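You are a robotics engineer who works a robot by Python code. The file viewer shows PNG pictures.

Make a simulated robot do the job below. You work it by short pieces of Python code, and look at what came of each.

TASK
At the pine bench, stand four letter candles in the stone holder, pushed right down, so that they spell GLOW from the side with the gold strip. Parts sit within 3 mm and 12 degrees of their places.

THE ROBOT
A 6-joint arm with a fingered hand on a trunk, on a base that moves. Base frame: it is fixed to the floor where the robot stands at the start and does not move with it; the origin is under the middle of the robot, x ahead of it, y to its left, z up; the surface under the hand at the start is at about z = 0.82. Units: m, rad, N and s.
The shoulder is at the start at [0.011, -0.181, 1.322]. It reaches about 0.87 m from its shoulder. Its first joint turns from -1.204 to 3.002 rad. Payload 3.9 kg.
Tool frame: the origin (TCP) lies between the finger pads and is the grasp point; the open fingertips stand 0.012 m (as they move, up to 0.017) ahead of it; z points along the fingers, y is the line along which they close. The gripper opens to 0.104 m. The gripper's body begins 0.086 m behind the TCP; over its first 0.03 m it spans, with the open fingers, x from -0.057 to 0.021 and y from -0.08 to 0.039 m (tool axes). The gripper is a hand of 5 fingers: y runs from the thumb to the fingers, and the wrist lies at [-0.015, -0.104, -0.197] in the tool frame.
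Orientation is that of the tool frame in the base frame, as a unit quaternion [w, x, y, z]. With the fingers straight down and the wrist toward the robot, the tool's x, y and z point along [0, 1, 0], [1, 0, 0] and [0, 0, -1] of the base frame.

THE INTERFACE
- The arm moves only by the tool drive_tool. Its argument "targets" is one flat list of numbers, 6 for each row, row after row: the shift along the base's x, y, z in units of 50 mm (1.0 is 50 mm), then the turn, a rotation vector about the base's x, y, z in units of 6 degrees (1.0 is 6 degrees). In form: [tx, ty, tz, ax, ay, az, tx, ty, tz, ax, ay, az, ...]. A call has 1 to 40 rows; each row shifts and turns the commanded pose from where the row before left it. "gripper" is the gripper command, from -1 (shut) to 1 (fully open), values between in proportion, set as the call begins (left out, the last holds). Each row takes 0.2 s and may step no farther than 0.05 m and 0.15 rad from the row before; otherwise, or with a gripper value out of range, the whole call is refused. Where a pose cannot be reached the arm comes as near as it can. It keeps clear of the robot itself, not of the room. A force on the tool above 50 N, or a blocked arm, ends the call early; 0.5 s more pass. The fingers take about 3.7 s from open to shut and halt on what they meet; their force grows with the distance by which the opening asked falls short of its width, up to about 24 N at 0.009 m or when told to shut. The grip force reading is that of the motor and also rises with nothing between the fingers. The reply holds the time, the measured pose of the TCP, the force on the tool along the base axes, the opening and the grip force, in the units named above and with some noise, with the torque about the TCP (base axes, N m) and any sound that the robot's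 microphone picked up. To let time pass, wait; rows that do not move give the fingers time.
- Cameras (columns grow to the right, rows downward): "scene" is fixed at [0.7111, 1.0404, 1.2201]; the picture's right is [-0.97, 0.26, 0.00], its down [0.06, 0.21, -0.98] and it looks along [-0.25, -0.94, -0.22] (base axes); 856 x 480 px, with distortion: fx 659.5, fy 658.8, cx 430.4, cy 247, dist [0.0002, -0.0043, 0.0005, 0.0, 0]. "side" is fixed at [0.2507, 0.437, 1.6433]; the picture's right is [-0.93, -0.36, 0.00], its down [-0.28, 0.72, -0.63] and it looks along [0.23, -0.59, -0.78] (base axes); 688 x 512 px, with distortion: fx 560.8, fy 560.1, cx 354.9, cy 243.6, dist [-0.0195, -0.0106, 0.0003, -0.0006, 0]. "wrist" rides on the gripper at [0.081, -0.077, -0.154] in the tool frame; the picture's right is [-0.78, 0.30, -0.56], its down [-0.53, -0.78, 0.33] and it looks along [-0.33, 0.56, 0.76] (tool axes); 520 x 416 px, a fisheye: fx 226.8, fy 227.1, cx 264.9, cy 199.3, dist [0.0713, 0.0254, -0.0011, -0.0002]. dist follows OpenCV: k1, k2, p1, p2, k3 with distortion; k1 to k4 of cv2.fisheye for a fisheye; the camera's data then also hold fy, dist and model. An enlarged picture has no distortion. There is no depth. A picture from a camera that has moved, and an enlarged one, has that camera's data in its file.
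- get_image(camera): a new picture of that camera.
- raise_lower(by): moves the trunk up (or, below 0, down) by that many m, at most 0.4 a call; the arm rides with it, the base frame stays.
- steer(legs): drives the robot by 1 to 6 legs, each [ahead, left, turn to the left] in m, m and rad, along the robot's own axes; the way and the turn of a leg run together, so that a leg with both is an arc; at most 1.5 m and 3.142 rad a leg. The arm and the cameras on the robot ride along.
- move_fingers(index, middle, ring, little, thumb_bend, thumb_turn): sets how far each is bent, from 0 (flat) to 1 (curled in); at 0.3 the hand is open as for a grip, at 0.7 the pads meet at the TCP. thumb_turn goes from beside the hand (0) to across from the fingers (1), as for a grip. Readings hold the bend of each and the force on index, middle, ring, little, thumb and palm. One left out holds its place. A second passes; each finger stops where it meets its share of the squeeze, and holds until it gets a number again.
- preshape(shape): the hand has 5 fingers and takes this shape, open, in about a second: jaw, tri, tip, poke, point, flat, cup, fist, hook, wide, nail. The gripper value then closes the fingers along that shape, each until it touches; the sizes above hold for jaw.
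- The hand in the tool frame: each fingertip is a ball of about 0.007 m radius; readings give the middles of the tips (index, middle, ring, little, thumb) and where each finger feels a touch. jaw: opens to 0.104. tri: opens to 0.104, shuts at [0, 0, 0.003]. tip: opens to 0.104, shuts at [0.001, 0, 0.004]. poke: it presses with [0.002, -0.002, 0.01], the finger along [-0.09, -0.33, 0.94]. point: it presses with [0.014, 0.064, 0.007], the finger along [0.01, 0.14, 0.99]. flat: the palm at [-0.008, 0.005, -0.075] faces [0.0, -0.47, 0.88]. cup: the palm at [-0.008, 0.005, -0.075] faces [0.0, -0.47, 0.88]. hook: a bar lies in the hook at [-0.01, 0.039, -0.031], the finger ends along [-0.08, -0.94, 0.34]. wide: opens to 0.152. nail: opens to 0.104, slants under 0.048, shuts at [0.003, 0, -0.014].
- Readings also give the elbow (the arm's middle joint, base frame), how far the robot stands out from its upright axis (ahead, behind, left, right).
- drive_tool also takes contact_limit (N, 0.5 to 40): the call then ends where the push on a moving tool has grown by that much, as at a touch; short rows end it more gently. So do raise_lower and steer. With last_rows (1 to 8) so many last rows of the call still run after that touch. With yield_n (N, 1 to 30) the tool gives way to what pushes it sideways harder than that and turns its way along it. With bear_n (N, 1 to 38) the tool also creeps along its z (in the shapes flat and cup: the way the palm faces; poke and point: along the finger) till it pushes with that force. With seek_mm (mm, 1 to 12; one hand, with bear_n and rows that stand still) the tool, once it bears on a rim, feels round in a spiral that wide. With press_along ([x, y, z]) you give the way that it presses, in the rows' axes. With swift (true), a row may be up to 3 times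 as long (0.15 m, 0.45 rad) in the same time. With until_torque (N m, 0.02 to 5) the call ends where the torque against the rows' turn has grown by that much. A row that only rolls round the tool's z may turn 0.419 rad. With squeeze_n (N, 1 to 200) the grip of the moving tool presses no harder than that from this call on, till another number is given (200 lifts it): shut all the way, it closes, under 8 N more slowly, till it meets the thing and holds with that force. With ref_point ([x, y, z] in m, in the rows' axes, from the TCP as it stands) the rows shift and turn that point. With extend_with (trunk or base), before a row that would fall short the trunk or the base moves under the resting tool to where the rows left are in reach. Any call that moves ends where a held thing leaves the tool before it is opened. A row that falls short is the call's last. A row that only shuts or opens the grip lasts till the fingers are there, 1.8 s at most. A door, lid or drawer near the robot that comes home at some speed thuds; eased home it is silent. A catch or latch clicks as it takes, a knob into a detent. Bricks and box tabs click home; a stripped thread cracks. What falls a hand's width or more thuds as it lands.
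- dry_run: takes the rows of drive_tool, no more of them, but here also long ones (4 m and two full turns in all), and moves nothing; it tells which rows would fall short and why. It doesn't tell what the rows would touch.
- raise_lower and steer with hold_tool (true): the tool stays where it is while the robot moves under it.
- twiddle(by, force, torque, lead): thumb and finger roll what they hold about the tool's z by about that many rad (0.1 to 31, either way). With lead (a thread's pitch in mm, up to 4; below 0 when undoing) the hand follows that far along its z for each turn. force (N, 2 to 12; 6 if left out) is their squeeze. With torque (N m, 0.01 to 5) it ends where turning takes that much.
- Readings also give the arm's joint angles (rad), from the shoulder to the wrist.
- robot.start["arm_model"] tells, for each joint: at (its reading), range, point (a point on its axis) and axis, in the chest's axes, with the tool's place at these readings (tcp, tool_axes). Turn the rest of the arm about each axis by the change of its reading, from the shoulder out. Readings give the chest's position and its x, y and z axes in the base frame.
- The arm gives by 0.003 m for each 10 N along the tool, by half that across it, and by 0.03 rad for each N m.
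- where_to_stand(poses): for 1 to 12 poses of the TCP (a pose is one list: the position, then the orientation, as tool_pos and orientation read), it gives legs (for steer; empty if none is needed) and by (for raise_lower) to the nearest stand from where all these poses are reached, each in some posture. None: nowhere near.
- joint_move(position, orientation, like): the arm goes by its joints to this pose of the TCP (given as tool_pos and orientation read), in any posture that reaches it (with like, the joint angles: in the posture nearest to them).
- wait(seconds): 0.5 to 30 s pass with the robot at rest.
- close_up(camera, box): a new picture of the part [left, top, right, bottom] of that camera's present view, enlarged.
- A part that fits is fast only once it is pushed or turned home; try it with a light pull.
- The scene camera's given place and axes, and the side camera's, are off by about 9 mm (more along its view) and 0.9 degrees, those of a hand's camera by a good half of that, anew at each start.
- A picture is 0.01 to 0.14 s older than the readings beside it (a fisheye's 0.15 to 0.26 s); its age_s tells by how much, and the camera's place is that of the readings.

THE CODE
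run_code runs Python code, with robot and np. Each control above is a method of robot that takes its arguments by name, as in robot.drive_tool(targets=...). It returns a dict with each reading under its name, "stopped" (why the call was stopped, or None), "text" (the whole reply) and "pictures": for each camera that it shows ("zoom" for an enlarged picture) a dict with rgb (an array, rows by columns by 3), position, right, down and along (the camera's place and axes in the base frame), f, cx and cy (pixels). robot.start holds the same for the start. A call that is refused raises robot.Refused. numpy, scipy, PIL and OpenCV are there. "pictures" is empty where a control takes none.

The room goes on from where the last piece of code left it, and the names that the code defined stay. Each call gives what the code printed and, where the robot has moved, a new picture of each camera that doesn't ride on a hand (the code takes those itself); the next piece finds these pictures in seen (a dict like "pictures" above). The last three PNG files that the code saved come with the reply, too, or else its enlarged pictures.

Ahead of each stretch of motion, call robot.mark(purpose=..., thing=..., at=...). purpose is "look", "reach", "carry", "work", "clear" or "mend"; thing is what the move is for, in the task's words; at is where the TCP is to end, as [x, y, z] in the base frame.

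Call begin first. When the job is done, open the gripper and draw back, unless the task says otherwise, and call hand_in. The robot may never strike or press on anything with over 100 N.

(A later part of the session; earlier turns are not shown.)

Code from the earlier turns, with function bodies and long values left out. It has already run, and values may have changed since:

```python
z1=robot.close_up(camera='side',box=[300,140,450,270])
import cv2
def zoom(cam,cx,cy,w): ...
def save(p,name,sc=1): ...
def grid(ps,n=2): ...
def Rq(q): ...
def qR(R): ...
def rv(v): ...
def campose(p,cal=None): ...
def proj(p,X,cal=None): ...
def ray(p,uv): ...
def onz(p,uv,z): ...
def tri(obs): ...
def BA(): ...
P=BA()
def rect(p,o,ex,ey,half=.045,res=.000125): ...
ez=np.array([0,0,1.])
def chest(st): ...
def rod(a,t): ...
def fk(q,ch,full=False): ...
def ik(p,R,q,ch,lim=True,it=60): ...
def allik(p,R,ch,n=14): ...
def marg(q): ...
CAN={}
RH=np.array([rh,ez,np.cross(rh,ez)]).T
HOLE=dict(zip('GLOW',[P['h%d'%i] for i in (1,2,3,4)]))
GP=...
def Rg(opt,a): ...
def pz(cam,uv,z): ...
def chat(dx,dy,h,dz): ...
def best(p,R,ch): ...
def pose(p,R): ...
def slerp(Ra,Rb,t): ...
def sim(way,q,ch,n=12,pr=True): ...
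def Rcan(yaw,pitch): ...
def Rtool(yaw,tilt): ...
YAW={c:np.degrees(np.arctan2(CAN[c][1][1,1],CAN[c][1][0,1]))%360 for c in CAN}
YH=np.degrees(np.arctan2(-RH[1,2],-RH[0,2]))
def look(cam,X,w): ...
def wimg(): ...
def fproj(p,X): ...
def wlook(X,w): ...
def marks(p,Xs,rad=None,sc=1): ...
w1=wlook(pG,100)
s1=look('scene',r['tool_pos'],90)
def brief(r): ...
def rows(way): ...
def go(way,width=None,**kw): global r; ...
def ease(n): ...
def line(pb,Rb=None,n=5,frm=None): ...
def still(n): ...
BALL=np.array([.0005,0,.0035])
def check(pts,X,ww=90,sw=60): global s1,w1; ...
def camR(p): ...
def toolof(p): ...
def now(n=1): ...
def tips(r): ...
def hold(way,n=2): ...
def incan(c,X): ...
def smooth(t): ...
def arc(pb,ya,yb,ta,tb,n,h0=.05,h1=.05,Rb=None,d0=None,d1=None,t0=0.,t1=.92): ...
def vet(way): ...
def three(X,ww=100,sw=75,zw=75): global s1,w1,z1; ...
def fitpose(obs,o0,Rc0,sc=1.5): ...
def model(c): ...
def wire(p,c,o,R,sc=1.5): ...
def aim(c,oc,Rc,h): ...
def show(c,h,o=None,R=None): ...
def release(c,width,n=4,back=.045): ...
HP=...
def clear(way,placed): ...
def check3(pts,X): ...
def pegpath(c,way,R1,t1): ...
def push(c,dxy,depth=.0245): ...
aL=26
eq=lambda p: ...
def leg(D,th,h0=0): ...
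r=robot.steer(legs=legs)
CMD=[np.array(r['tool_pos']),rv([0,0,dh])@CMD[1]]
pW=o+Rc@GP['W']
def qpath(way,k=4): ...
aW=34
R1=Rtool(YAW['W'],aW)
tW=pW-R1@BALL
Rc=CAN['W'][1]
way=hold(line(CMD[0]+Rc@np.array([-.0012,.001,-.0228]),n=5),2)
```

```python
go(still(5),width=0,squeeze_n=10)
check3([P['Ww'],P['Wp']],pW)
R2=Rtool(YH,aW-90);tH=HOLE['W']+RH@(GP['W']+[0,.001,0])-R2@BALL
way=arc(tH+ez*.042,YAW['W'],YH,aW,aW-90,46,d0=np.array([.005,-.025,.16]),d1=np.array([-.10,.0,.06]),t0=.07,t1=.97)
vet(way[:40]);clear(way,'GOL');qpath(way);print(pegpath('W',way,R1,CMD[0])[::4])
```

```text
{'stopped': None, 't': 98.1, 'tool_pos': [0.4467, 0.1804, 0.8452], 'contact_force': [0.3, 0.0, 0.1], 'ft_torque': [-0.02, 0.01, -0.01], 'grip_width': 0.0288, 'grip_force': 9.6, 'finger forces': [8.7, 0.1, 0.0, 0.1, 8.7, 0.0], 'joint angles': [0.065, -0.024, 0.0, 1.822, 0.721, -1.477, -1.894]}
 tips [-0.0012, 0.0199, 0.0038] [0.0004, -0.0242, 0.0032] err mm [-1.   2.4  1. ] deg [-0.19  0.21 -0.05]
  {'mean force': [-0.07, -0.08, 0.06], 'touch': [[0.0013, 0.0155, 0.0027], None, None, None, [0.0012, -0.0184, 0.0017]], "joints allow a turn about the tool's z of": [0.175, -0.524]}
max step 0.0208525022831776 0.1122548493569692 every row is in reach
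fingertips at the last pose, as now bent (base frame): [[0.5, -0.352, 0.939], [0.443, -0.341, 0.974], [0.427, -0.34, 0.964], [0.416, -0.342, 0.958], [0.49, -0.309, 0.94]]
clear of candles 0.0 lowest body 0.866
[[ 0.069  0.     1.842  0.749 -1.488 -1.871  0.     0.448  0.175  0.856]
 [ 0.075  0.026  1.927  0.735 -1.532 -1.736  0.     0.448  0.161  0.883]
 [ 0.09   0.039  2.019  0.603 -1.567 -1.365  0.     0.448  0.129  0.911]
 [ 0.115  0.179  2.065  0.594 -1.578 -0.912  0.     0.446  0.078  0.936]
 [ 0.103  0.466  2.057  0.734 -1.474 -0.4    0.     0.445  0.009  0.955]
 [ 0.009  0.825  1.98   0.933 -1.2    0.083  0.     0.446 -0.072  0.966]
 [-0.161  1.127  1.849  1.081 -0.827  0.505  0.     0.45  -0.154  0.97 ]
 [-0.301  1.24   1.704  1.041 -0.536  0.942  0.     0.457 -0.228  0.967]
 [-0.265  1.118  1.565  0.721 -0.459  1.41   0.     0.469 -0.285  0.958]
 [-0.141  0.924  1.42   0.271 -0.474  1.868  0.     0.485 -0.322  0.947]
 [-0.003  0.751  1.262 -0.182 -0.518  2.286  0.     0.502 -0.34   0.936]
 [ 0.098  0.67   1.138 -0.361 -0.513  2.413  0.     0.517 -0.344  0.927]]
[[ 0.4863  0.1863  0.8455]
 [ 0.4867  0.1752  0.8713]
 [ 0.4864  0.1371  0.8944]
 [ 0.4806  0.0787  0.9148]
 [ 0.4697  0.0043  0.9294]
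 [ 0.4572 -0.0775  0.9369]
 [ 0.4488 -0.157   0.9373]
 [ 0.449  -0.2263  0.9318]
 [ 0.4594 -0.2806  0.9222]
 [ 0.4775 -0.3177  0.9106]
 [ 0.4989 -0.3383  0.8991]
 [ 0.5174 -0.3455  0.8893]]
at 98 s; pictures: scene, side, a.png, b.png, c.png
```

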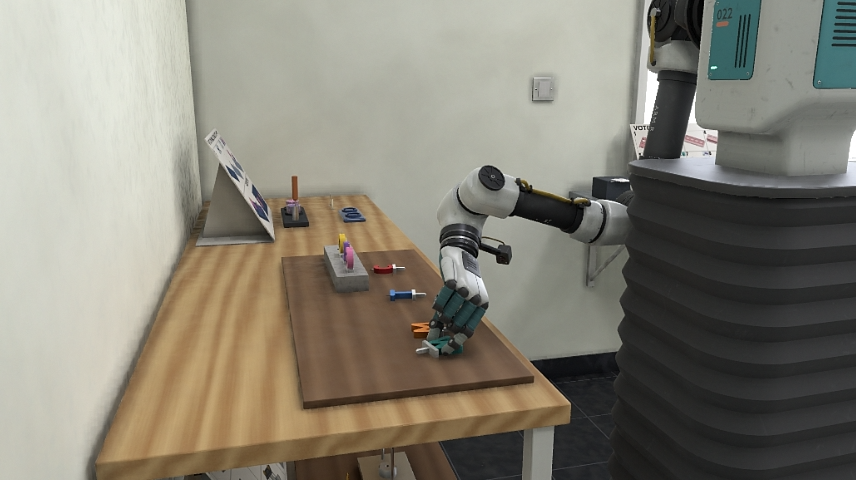

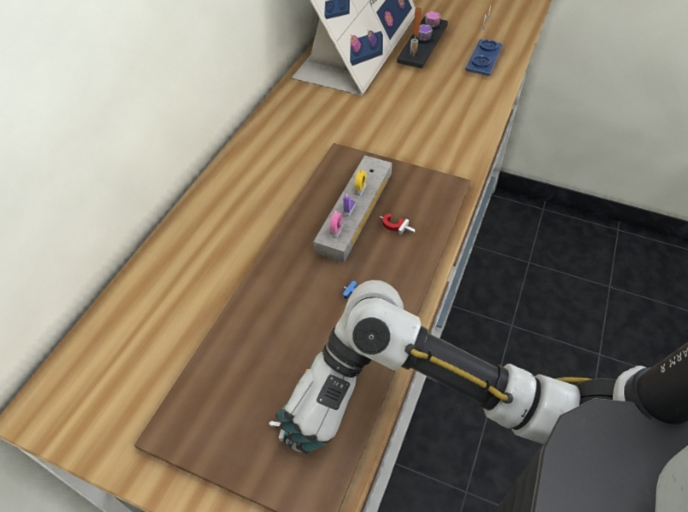

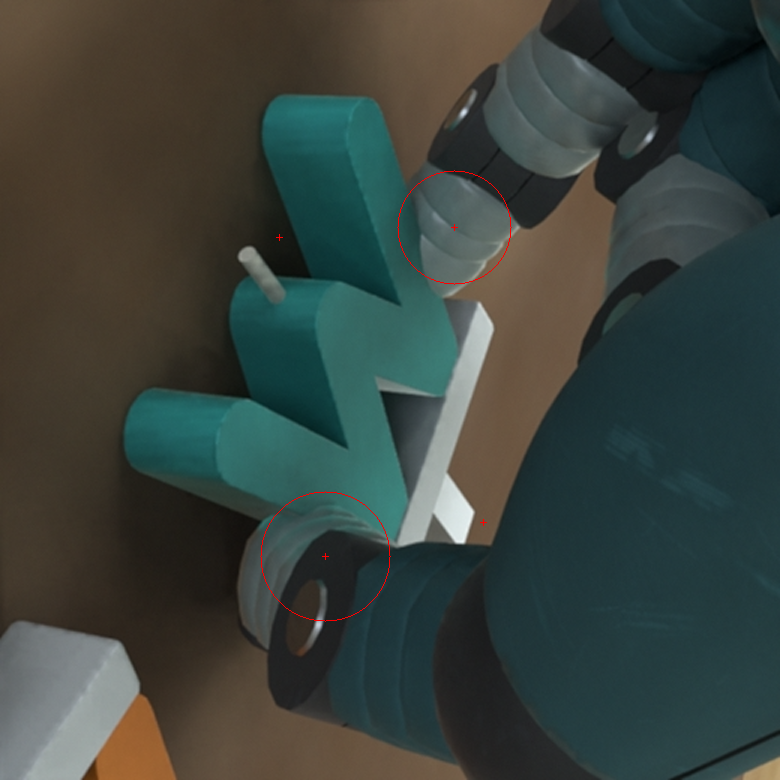

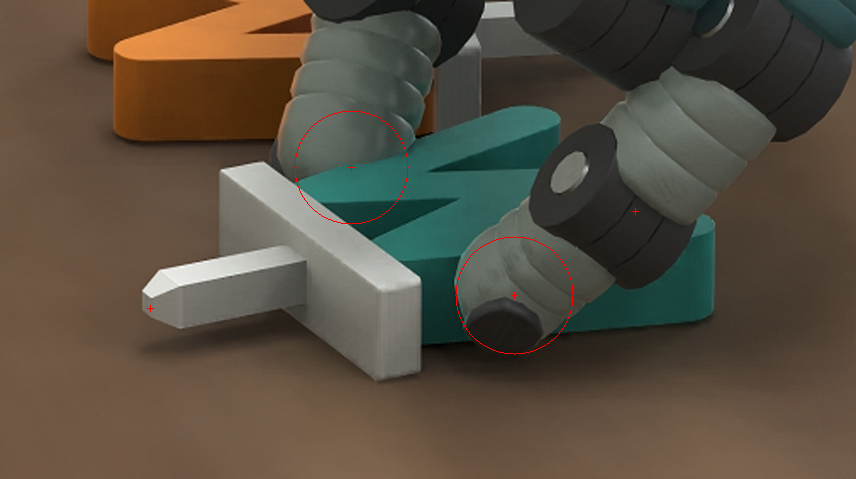

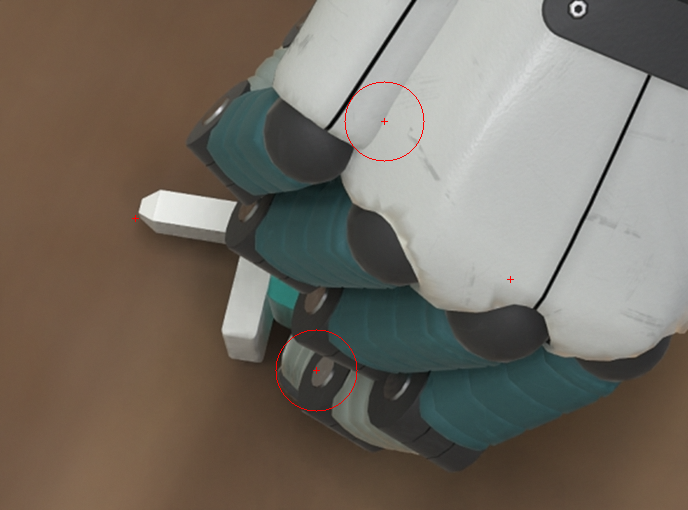

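```python
HP[6,1]=.02;HP[7,1]=-.0245;HP[9,1]=-.04
tH=HOLE['W']+RH@(GP['W']+[.002,.001,0])-R2@BALL
way=hold(arc(tH+ez*.044,YAW['W'],YH,aW,aW-90,38,d0=np.array([.005,-.025,.16]),d1=np.array([-.09,-.01,.065]),t0=.07,t1=.97),2)
assert vet(way)['text'].startswith('every');clear(way,'GOL')
robot.mark(purpose='carry',thing='letter candle W',at=tH.tolist())
go(way)
three(HOLE['W']+ez*.05,110,95,80)
save(w1,'a.png',1.5);save(s1,'b.png',1.5);save(z1,'c.png',1.5)
```

```text
max step 0.02562407950441773 0.1358586681650908 every row is in reach
fingertips at the last pose, as now bent (base frame): [[0.519, -0.366, 0.927], [0.463, -0.343, 0.955], [0.449, -0.338, 0.945], [0.438, -0.338, 0.937], [0.519, -0.322, 0.927]]
clear of candles 0.009 lowest body 0.867
{'stopped': None, 't': 106.3, 'tool_pos': [0.5171, -0.3445, 0.9309], 'contact_force': [0.4, -0.3, 0.1], 'ft_torque': [0.03, -0.01, -0.02], 'grip_width': 0.0286, 'grip_force': 9.8, 'finger forces': [8.6, 0.0, 0.1, 0.0, 8.4, 0.1], 'joint angles': [0.08, 0.679, 0.0, 1.182, -0.351, -0.545, 2.412]}
 tips [-0.0012, 0.0199, 0.0038] [0.0004, -0.0242, 0.0032] err mm [0.5 1.9 2.1] deg [ 0.03 -0.21 -0.09]
  {'mean force': [0.12, 0.23, -0.18], 'touch': [[0.0003, 0.0156, 0.0032], None, None, None, [0.0016, -0.0179, 0.0021]], "joints allow a turn about the tool's z of": [1.92, -0.175]}
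at 106 s; pictures: scene, side, a.png, b.png, c.png
```

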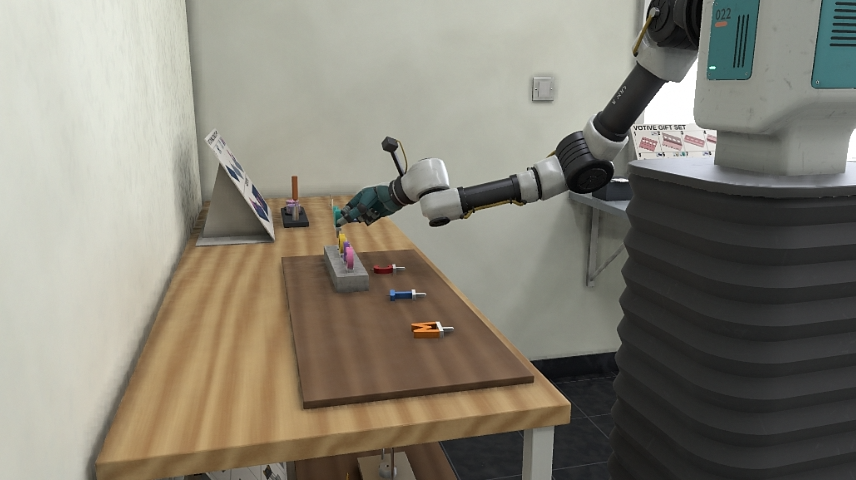

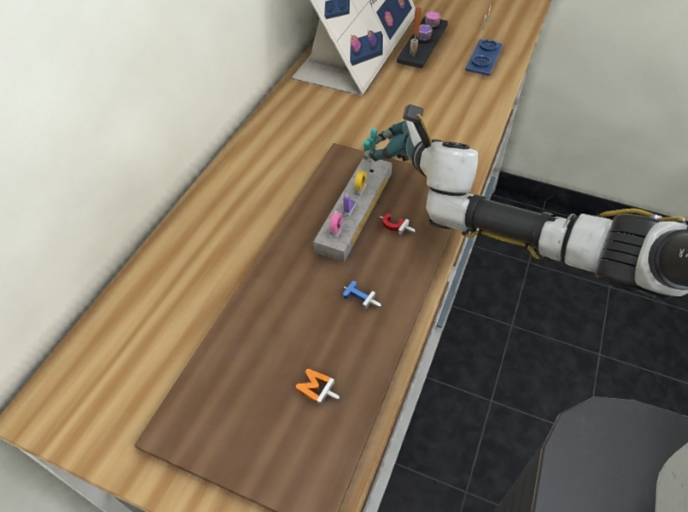

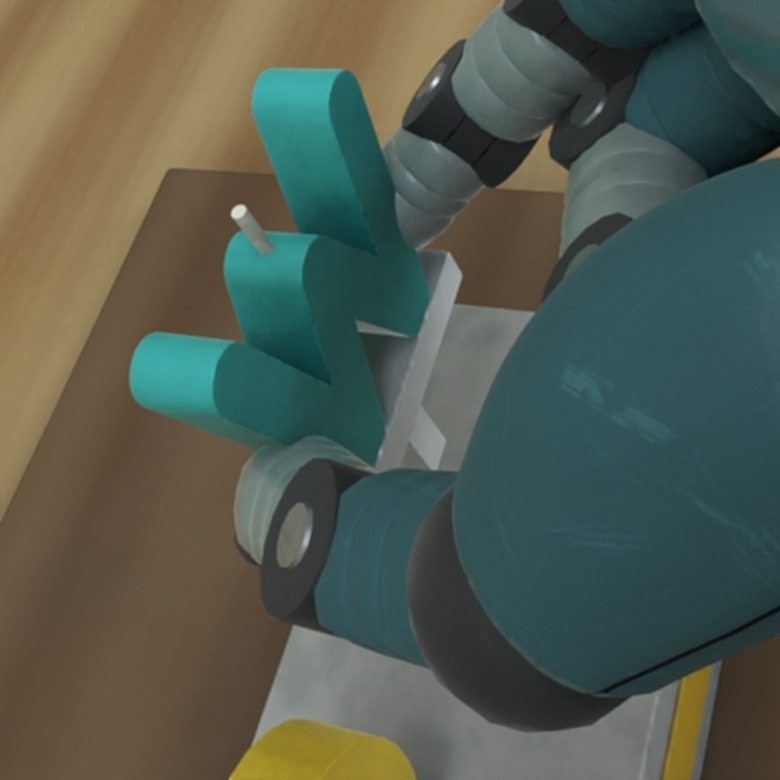

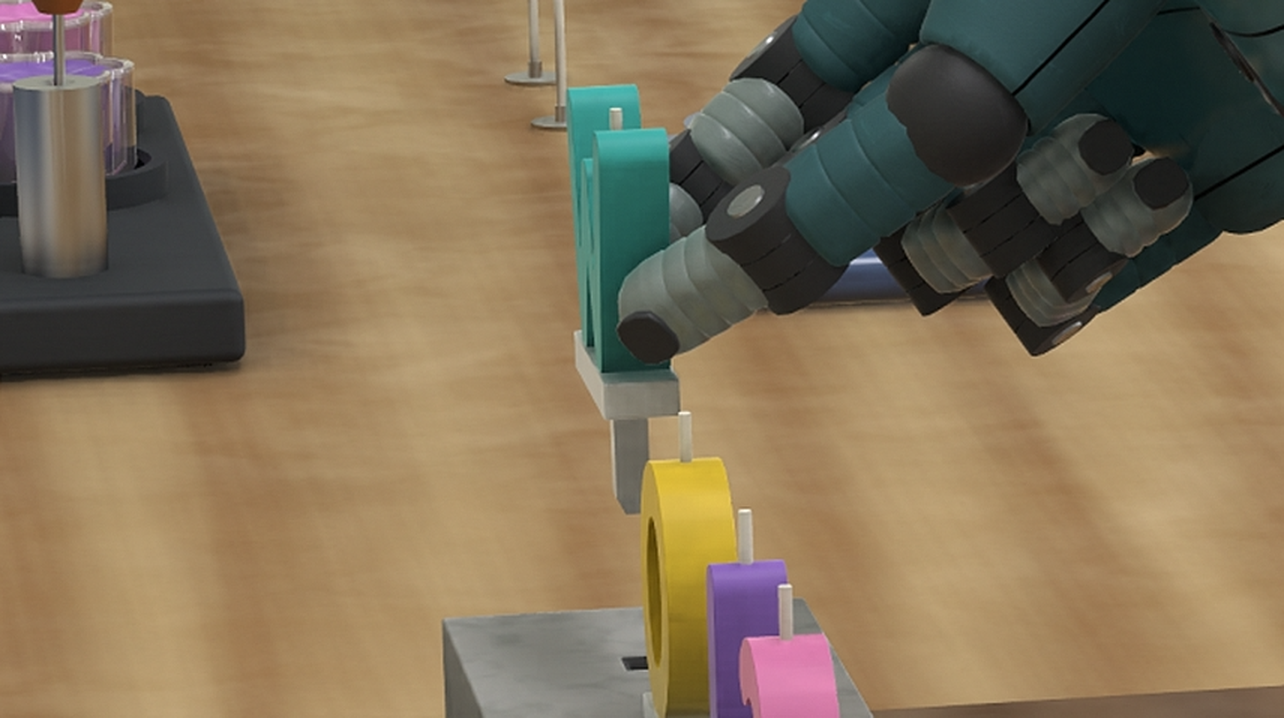

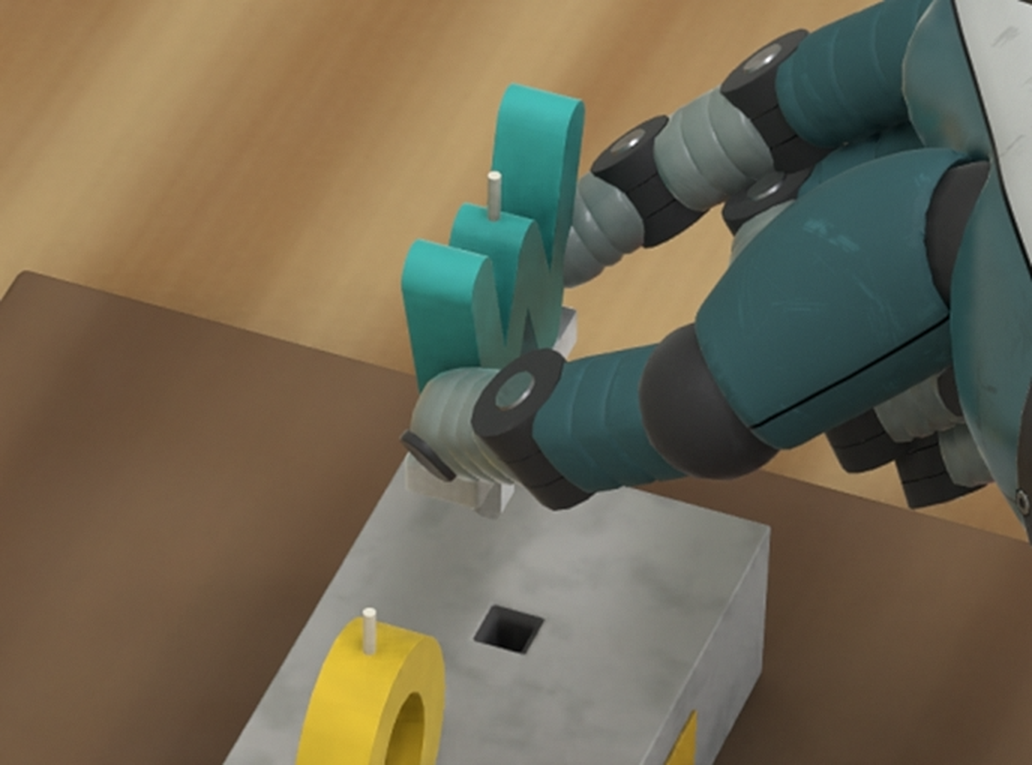

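```python
oc,Rc=fitpose([(s1,(0,46,0),(615.5,109)),(s1,(0,-20,0),(633,512)),(s1,(-20.8,6,-5.8),(604,385)),(s1,(-20.8,6,5.8),(679,380)),(s1,(-20.8,0,-5.8),(606,419)),(s1,(-20.8,0,5.8),(679,415)),(s1,(20.8,6,-5.8),(574,332)),(s1,(20.8,0,-5.8),(576,367)),
 (z1,(0,46,0),(494.5,175)),(z1,(20.8,6,5.8),(577,311)),(z1,(20.8,0,5.8),(577,338)),(z1,(-20.8,0,-5.8),(407,489)),(z1,(-20.8,0,5.8),(476,509)),(z1,(2.75,-17,2.75),(513,492))],HOLE['W'],RH)
save(wire(s1,'W',oc,Rc),'b.png');save(wire(z1,'W',oc,Rc),'c.png')
pt,Rt=aim('W',oc,Rc,.0205)
way=line(pt,Rt,n=6);vet(way+[(pt-ez*.026,Rt)]);print(ik(pt-ez*.026,Rt,np.array(r['joint angles']),chest(r)))
```

```text
res [-0.1 -1.  -0.3  1.3  0.2 -0.8 -0.5 -0.5 -0.1  1.4  0.5  1.   0.4 -0.6  0.1  0.3  0.2 -1.1  0.2 -1.9 -0.3  0.5 -1.7  0.8  0.5  0.4  0.3 -0.1]
off mm [ 2.8642  2.6084 45.5271] rot deg [ 0.3228  0.5312 -0.0016]
max step 0.026000000000000023 0.0022098736787141814 every row is in reach
fingertips at the last pose, as now bent (base frame): [[0.516, -0.368, 0.876], [0.46, -0.345, 0.904], [0.445, -0.342, 0.894], [0.435, -0.341, 0.886], [0.516, -0.324, 0.876]]
(array([ 0.1592,  0.6147,  0.    ,  0.88  , -0.6861, -0.3276,  2.691 ]), np.float64(9.867862556093092e-05))
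at 106 s; pictures: scene, side, b.png, c.png
```

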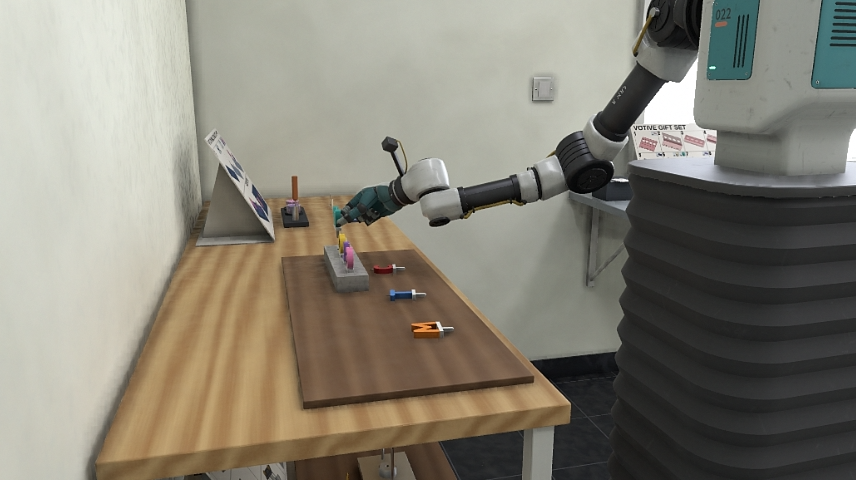

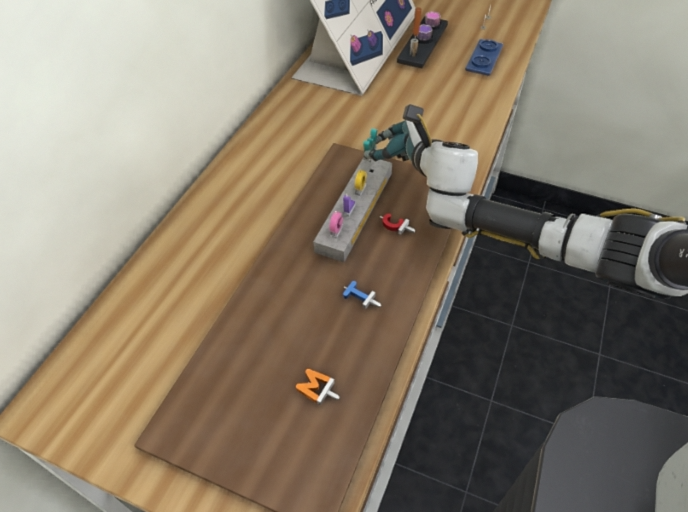

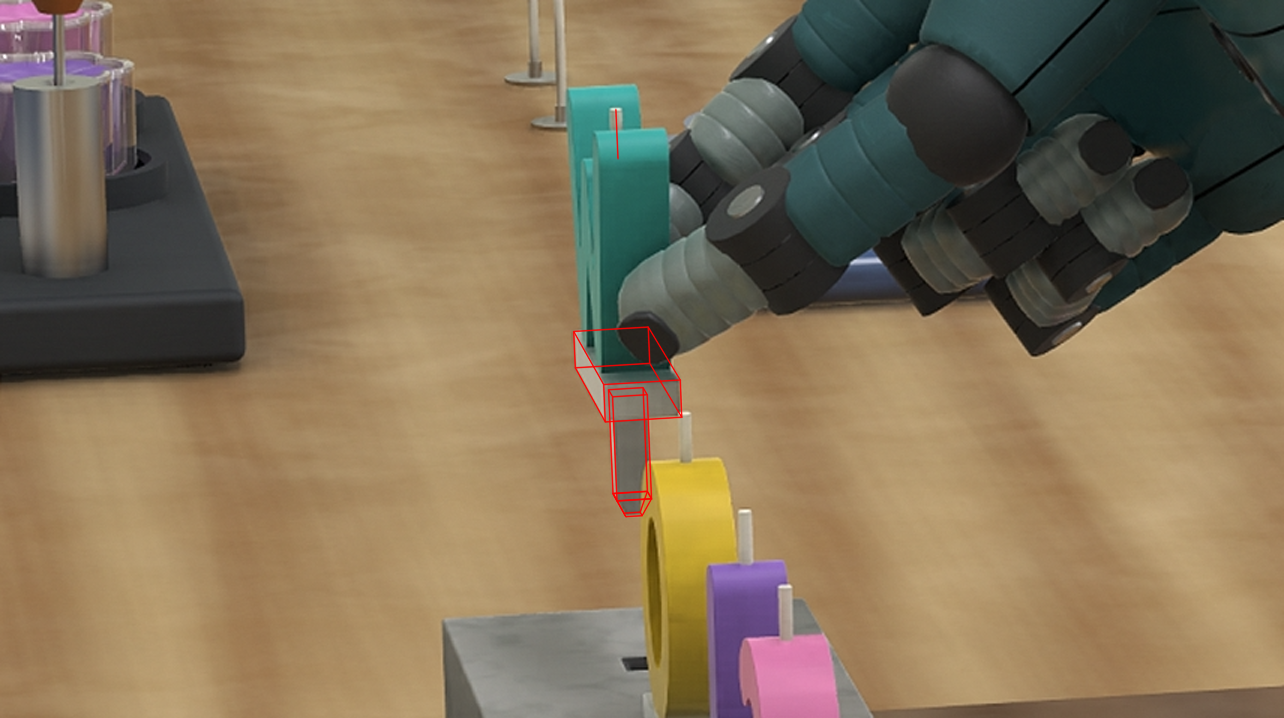

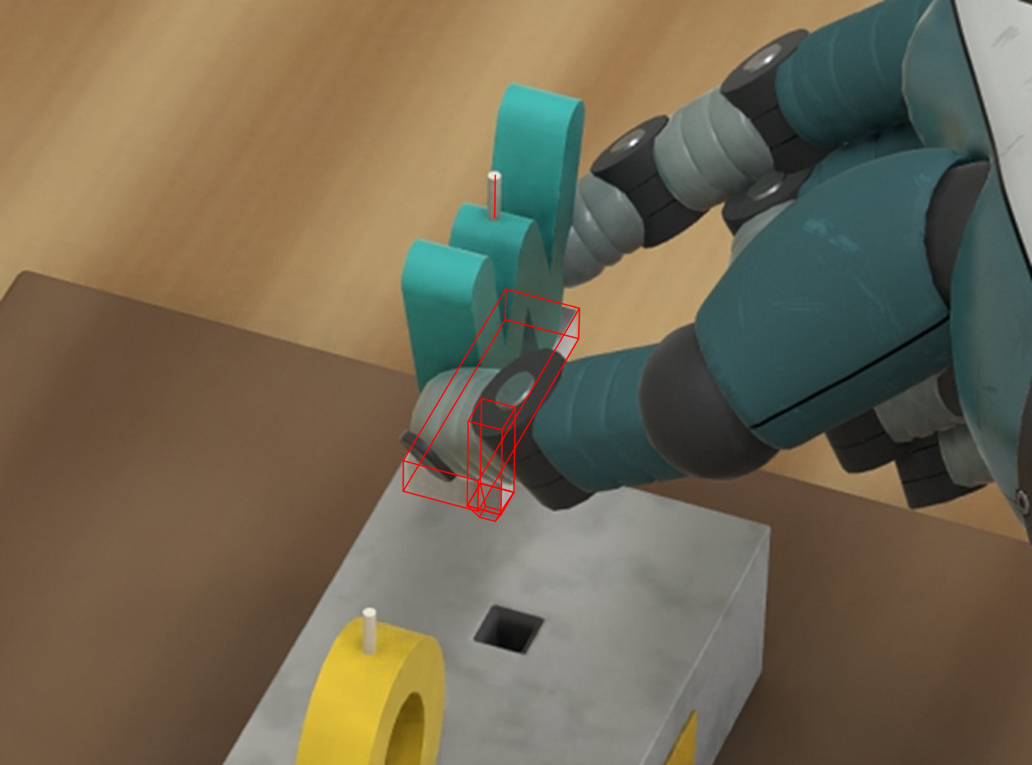

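```python
go(hold(way,2))
show('W',.0205);save(w1,'a.png',1.5)
```

```text
{'stopped': None, 't': 108.0, 'tool_pos': [0.5129, -0.3464, 0.904], 'contact_force': [-0.5, -0.2, -0.7], 'ft_torque': [-0.02, -0.01, 0.05], 'grip_width': 0.0286, 'grip_force': 10.4, 'finger forces': [8.5, 0.0, 0.0, 0.0, 8.3, 0.0], 'joint angles': [0.101, 0.646, 0.0, 1.065, -0.48, -0.449, 2.52]}
 tips [-0.0012, 0.0199, 0.0038] [0.0004, -0.0242, 0.0032] err mm [-0.7  2.5  0.3] deg [ 0.25  0.07 -0.15]
  {'mean force': [0.54, -0.05, -0.19], 'touch': [[0.0012, 0.0164, 0.0025], None, None, None, [0.0013, -0.0182, 0.0019]], "joints allow a turn about the tool's z of": [1.92, 0.0]}
at 108 s; pictures: scene, side, b.png, c.png, a.png
```

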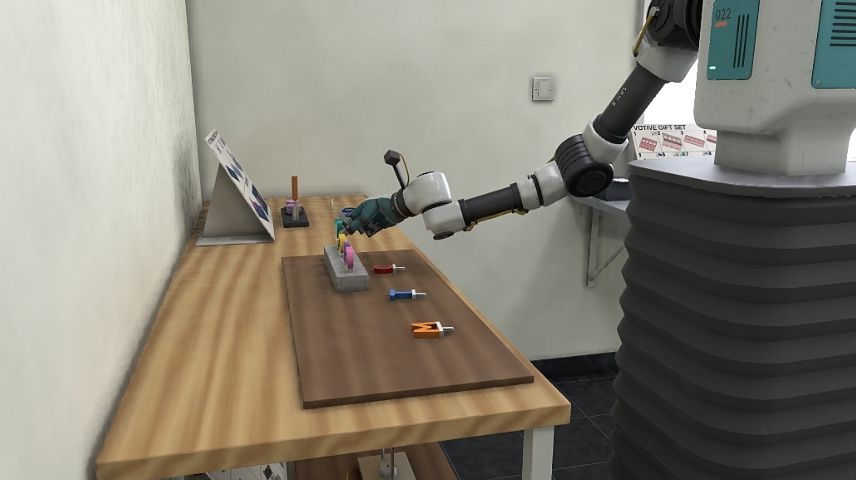

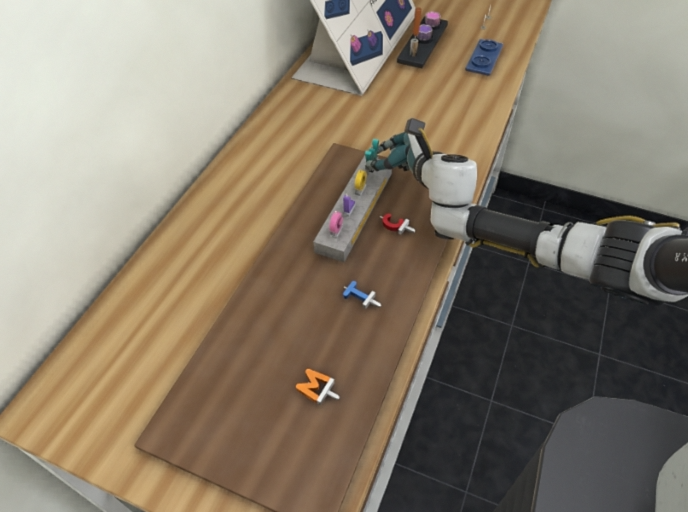

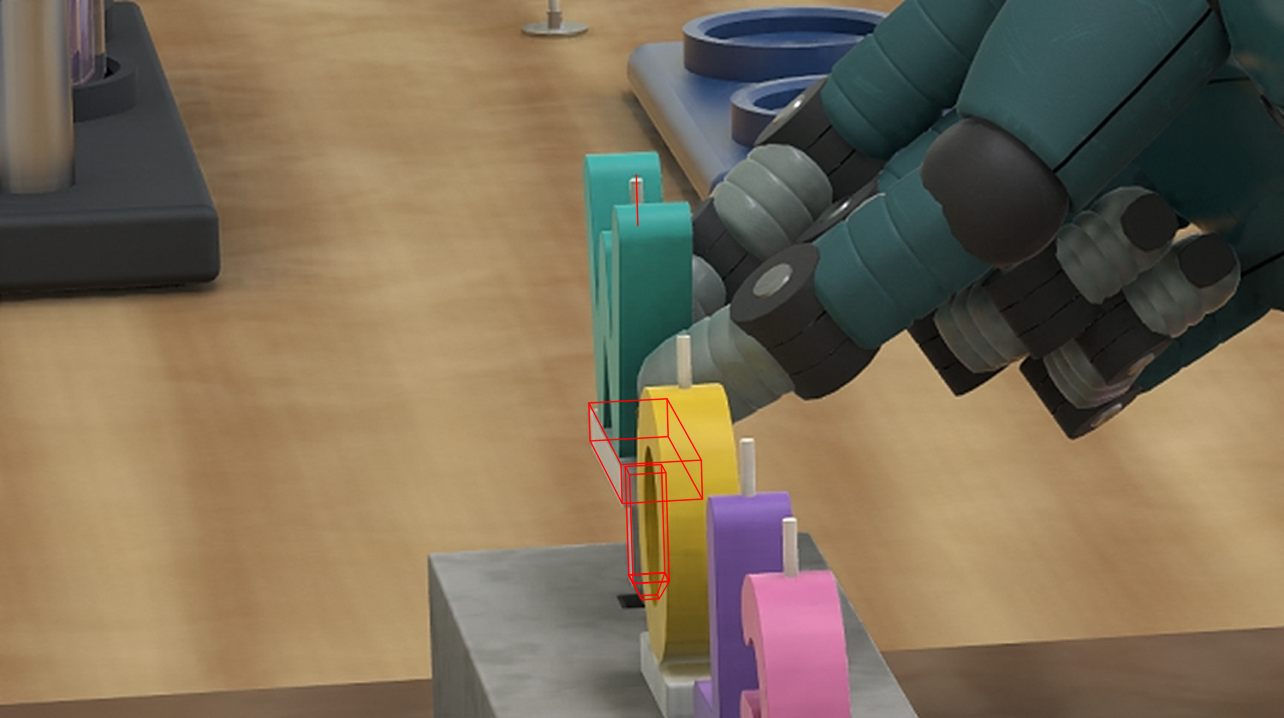

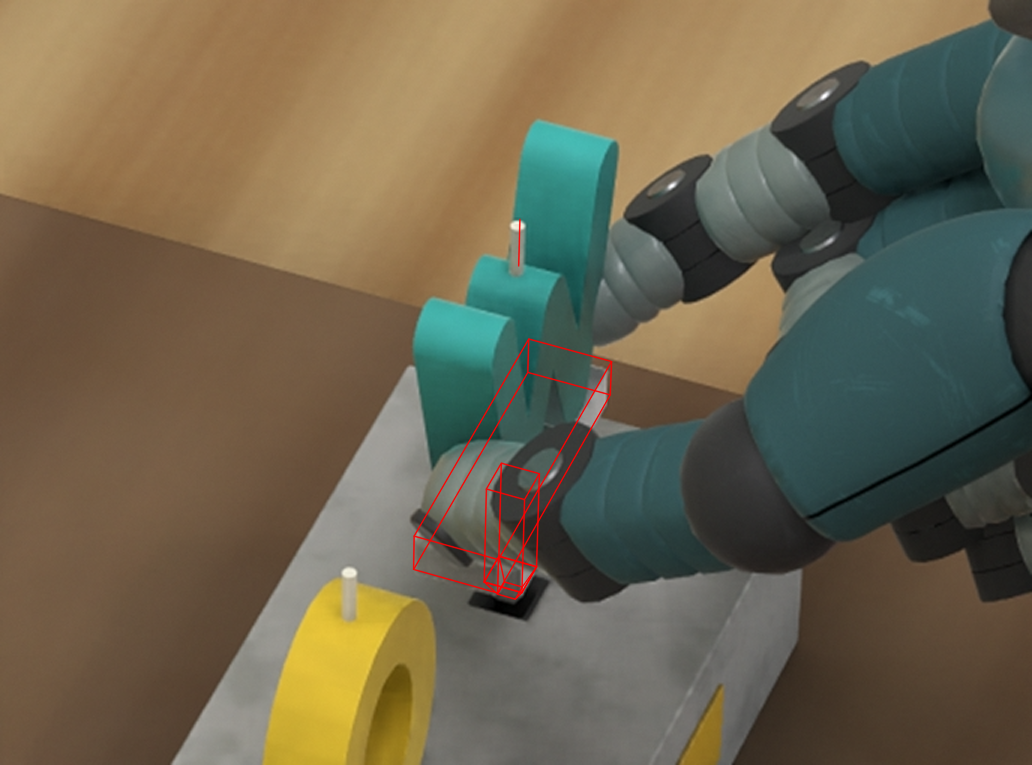

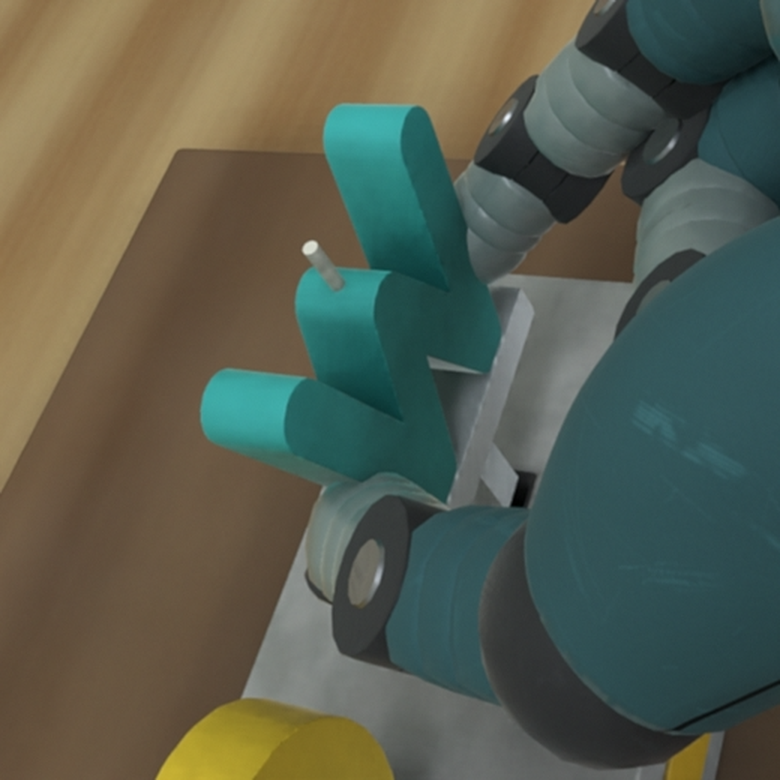

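```python
push('W',(0,-.0004),.0245)
```

```text
{'stopped': None, 't': 110.5, 'tool_pos': [0.5129, -0.3473, 0.8824], 'contact_force': [0.2, -0.1, 4.7], 'ft_torque': [-0.02, 0.01, 0.01], 'grip_width': 0.0288, 'grip_force': 10.0, 'finger forces': [7.9, 0.0, 0.1, 0.0, 8.0, 0.1], 'joint angles': [0.136, 0.62, 0.0, 0.934, -0.642, -0.358, 2.658]}
 tips [-0.0012, 0.0199, 0.0038] [0.0008, -0.0231, 0.0031] err mm [-0.7  2.   3.2] deg [ 0.14 -0.34  0.05]
  {'mean force': [0.52, 0.16, 4.91], 'touch': [[0.001, 0.0165, 0.0025], None, None, None, [0.0026, -0.0179, 0.0018]], "joints allow a turn about the tool's z of": [1.745, 0.0]}
at 111 s; pictures: scene, side, b.png, c.png
```

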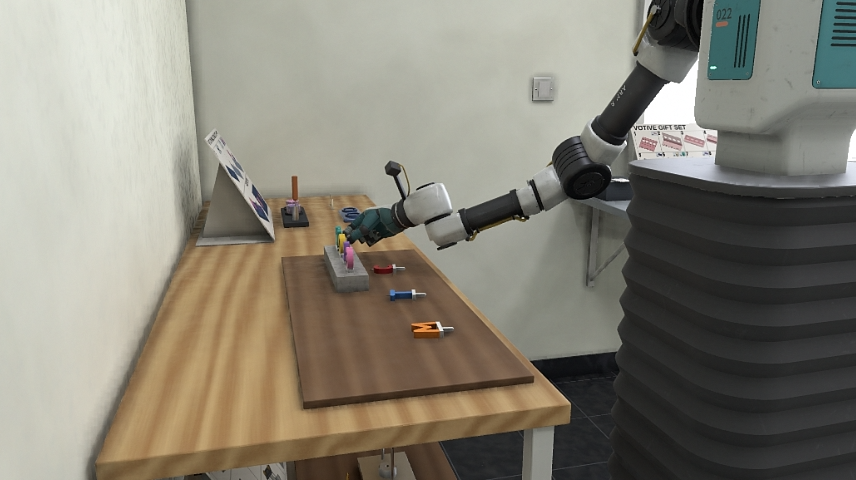

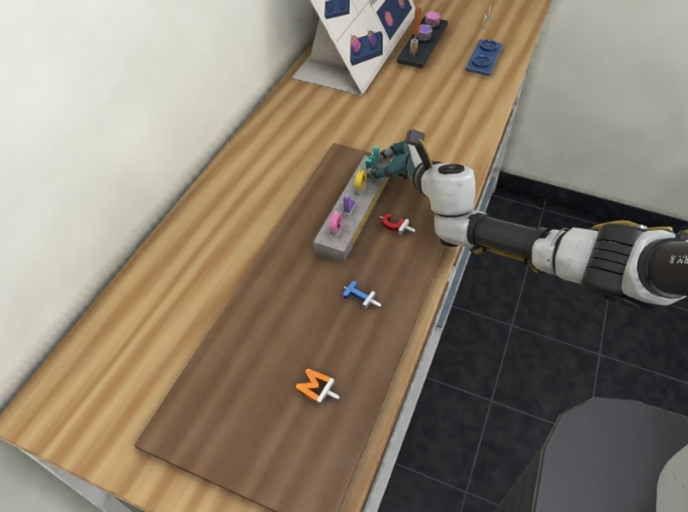

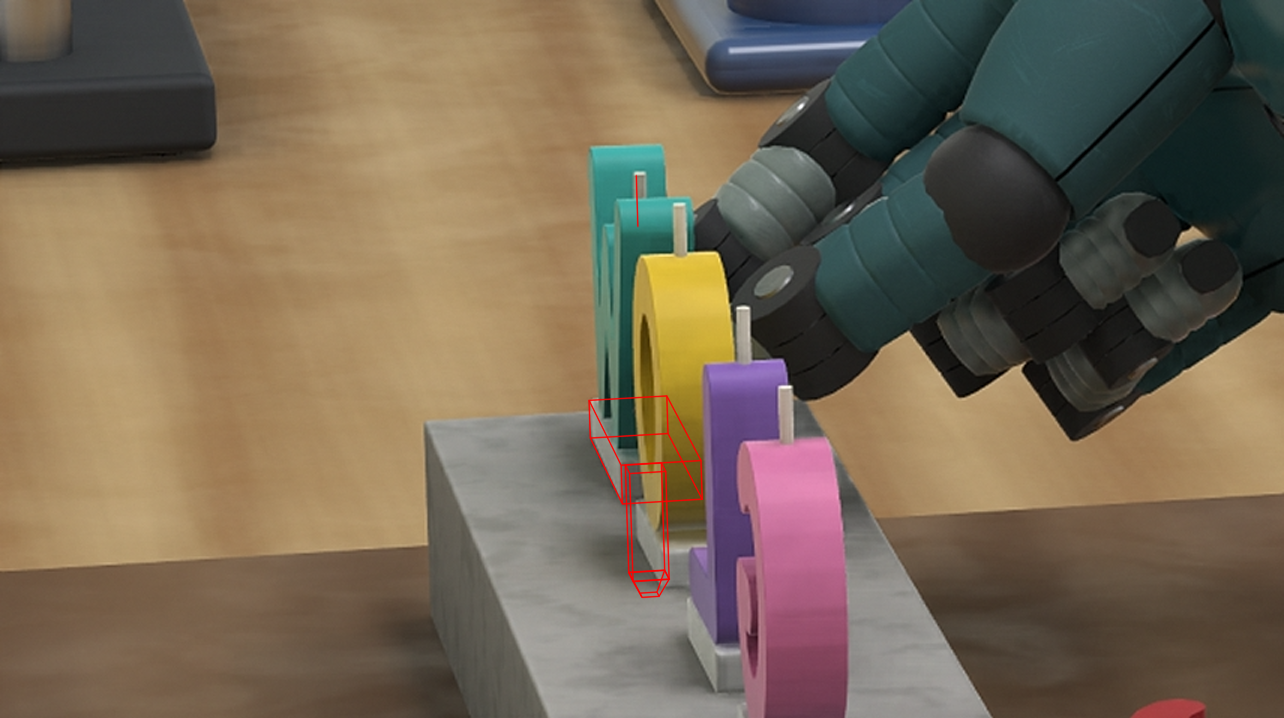

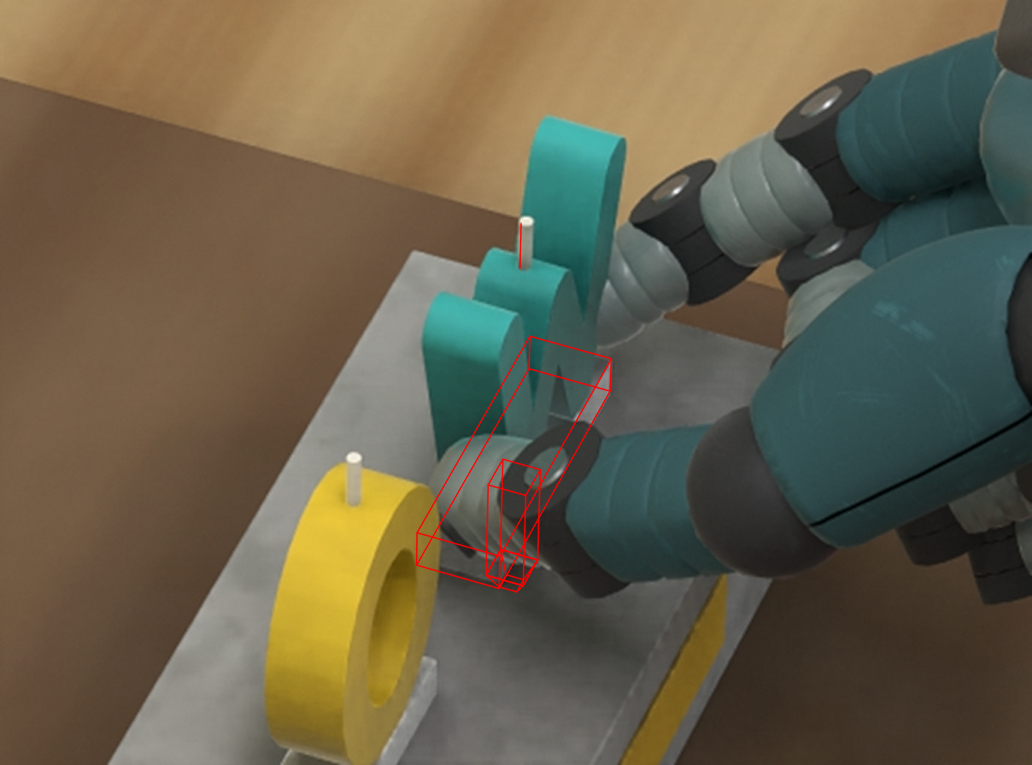

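```python
R_=CMD[1].copy();p_=CMD[0]+ez*.003;pb=p_+np.array([-.045,0,.016]);pe=np.array([.39,-.33,1.0])
w_a=[(p_,R_)]*4+line(pb,n=5,frm=(p_,R_));w_b=hold(line(pe,Rtool(YH,-45),n=10,frm=(pb,R_)),2)
assert vet(w_a+w_b)['text'].startswith('every')
robot.mark(purpose='clear',thing='letter candle W',at=pe.tolist())
go(w_a,width=.042)
assert not r['stopped']
go(w_b,width=.104)
C=(HOLE['L']+HOLE['O'])/2+ez*.02
three(C,230,90,150)
def wall(p):
    im=cv2.resize(p['rgb'],None,fx=2,fy=2,interpolation=cv2.INTER_CUBIC)
    for c in 'GLOW':
        E=model(c)
        for e in list(E[:12])+[E[-1]]:
            uv=np.round(((proj(p,HOLE[c]+e@RH.T)+.5)*2-.5)*16).astype(int);cv2.line(im,tuple(map(int,uv[0])),tuple(map(int,uv[1])),(255,0,0),1,cv2.LINE_AA,4)
    return im
save(wimg(),'a.png',2);save(wall(s1),'b.png');save(wall(z1),'c.png')
```

```text
max step 0.016123809818209895 0.024979133960159692 would fall short: row 16, 17, 18, 19 (row 16: joint 6 at its end (1 is at the shoulder); short by 0.008 m and 0.017 rad; no clear posture reaches the last pose from here; it does with the base -0.071 m ahead and 0.071 to the left; it does with the tool turned by [-0.192, 0.0, -0.192] rad about the base axes; with extend_with the robot looks for a place from which the rows are in reach)
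fingertips at the last pose, as now bent (base frame): [[0.392, -0.349, 0.998], [0.343, -0.326, 1.036], [0.326, -0.323, 1.029], [0.314, -0.322, 1.024], [0.393, -0.306, 0.999]]
Traceback (most recent call last):
  File "code56", line 3, in <module>
    assert vet(w_a+w_b)['text'].startswith('every')
           ~~~~~~~~~~~~~~~~~~~~~~~~~~~~~~~^^^^^^^^^
AssertionError
at 111 s; pictures: scene, side
```

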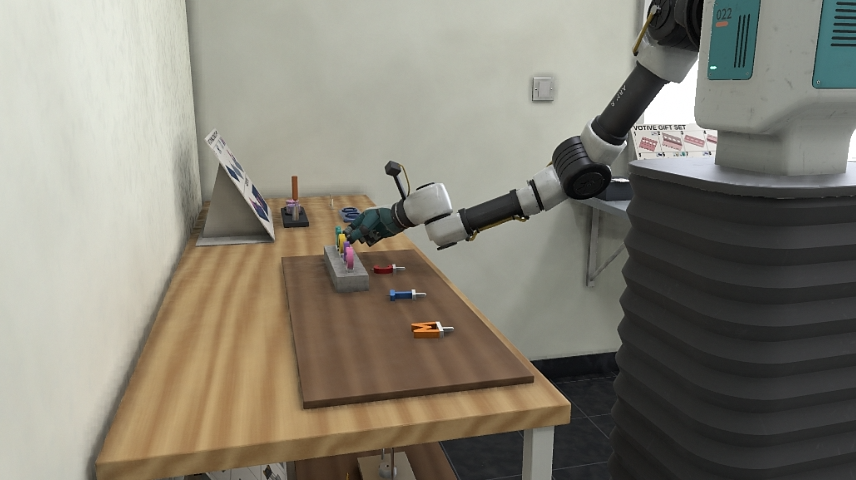

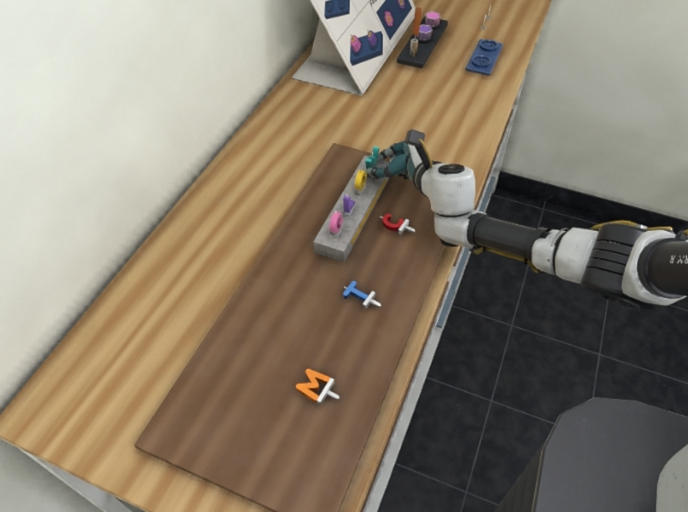

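```python
pe=np.array([.425,-.28,1.0])
w_b=hold(line(pe,Rtool(YH,-42),n=10,frm=(pb,R_)),2)
qpath(w_a+w_b)
assert vet(w_a+w_b)['text'].startswith('every')
robot.mark(purpose='clear',thing='letter candle W',at=pe.tolist())
go(w_a,width=.042)
assert not r['stopped']
go(w_b,width=.104)
C=(HOLE['L']+HOLE['O'])/2+ez*.02
three(C,230,90,150)
def wall(p):
    im=cv2.resize(p['rgb'],None,fx=2,fy=2,interpolation=cv2.INTER_CUBIC)
    for c in 'GLOW':
        E=model(c)
        for e in list(E[:12])+[E[-1]]:
            uv=np.round(((proj(p,HOLE[c]+e@RH.T)+.5)*2-.5)*16).astype(int);cv2.line(im,tuple(map(int,uv[0])),tuple(map(int,uv[1])),(255,0,0),1,cv2.LINE_AA,4)
    return im
save(wimg(),'a.png',2);save(wall(s1),'b.png');save(wall(z1),'c.png')
```

```text
[[ 0.155  0.618  0.9   -0.651 -0.34   2.659  0.     0.514 -0.349  0.882]
 [ 0.119  0.631  0.946 -0.621 -0.359  2.651  0.     0.507 -0.349  0.885]
 [-0.077  0.718  1.157 -0.534 -0.442  2.704  0.     0.469 -0.349  0.898]
 [-0.223  0.827  1.498 -0.247 -0.726  2.508  0.     0.452 -0.323  0.936]
 [-0.402  1.066  1.816 -0.029 -1.013  2.545  0.     0.432 -0.291  0.985]
 [-0.535  1.26   1.907  0.051 -1.064  2.707  0.     0.425 -0.28   1.   ]]
max step 0.0161982009270425 0.03146987038363594 would fall short: row 19 (row 19: the arm can't take that pose from this posture; short by 0.005 m and 0.017 rad; another posture of the arm reaches the last pose; with extend_with the robot looks for a place from which the rows are in reach)
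fingertips at the last pose, as now bent (base frame): [[0.427, -0.299, 0.998], [0.379, -0.276, 1.039], [0.362, -0.273, 1.033], [0.351, -0.272, 1.028], [0.428, -0.256, 0.999]]
Traceback (most recent call last):
  File "code57", line 4, in <module>
    assert vet(w_a+w_b)['text'].startswith('every')
           ~~~~~~~~~~~~~~~~~~~~~~~~~~~~~~~^^^^^^^^^
AssertionError
at 111 s; pictures: scene, side
```

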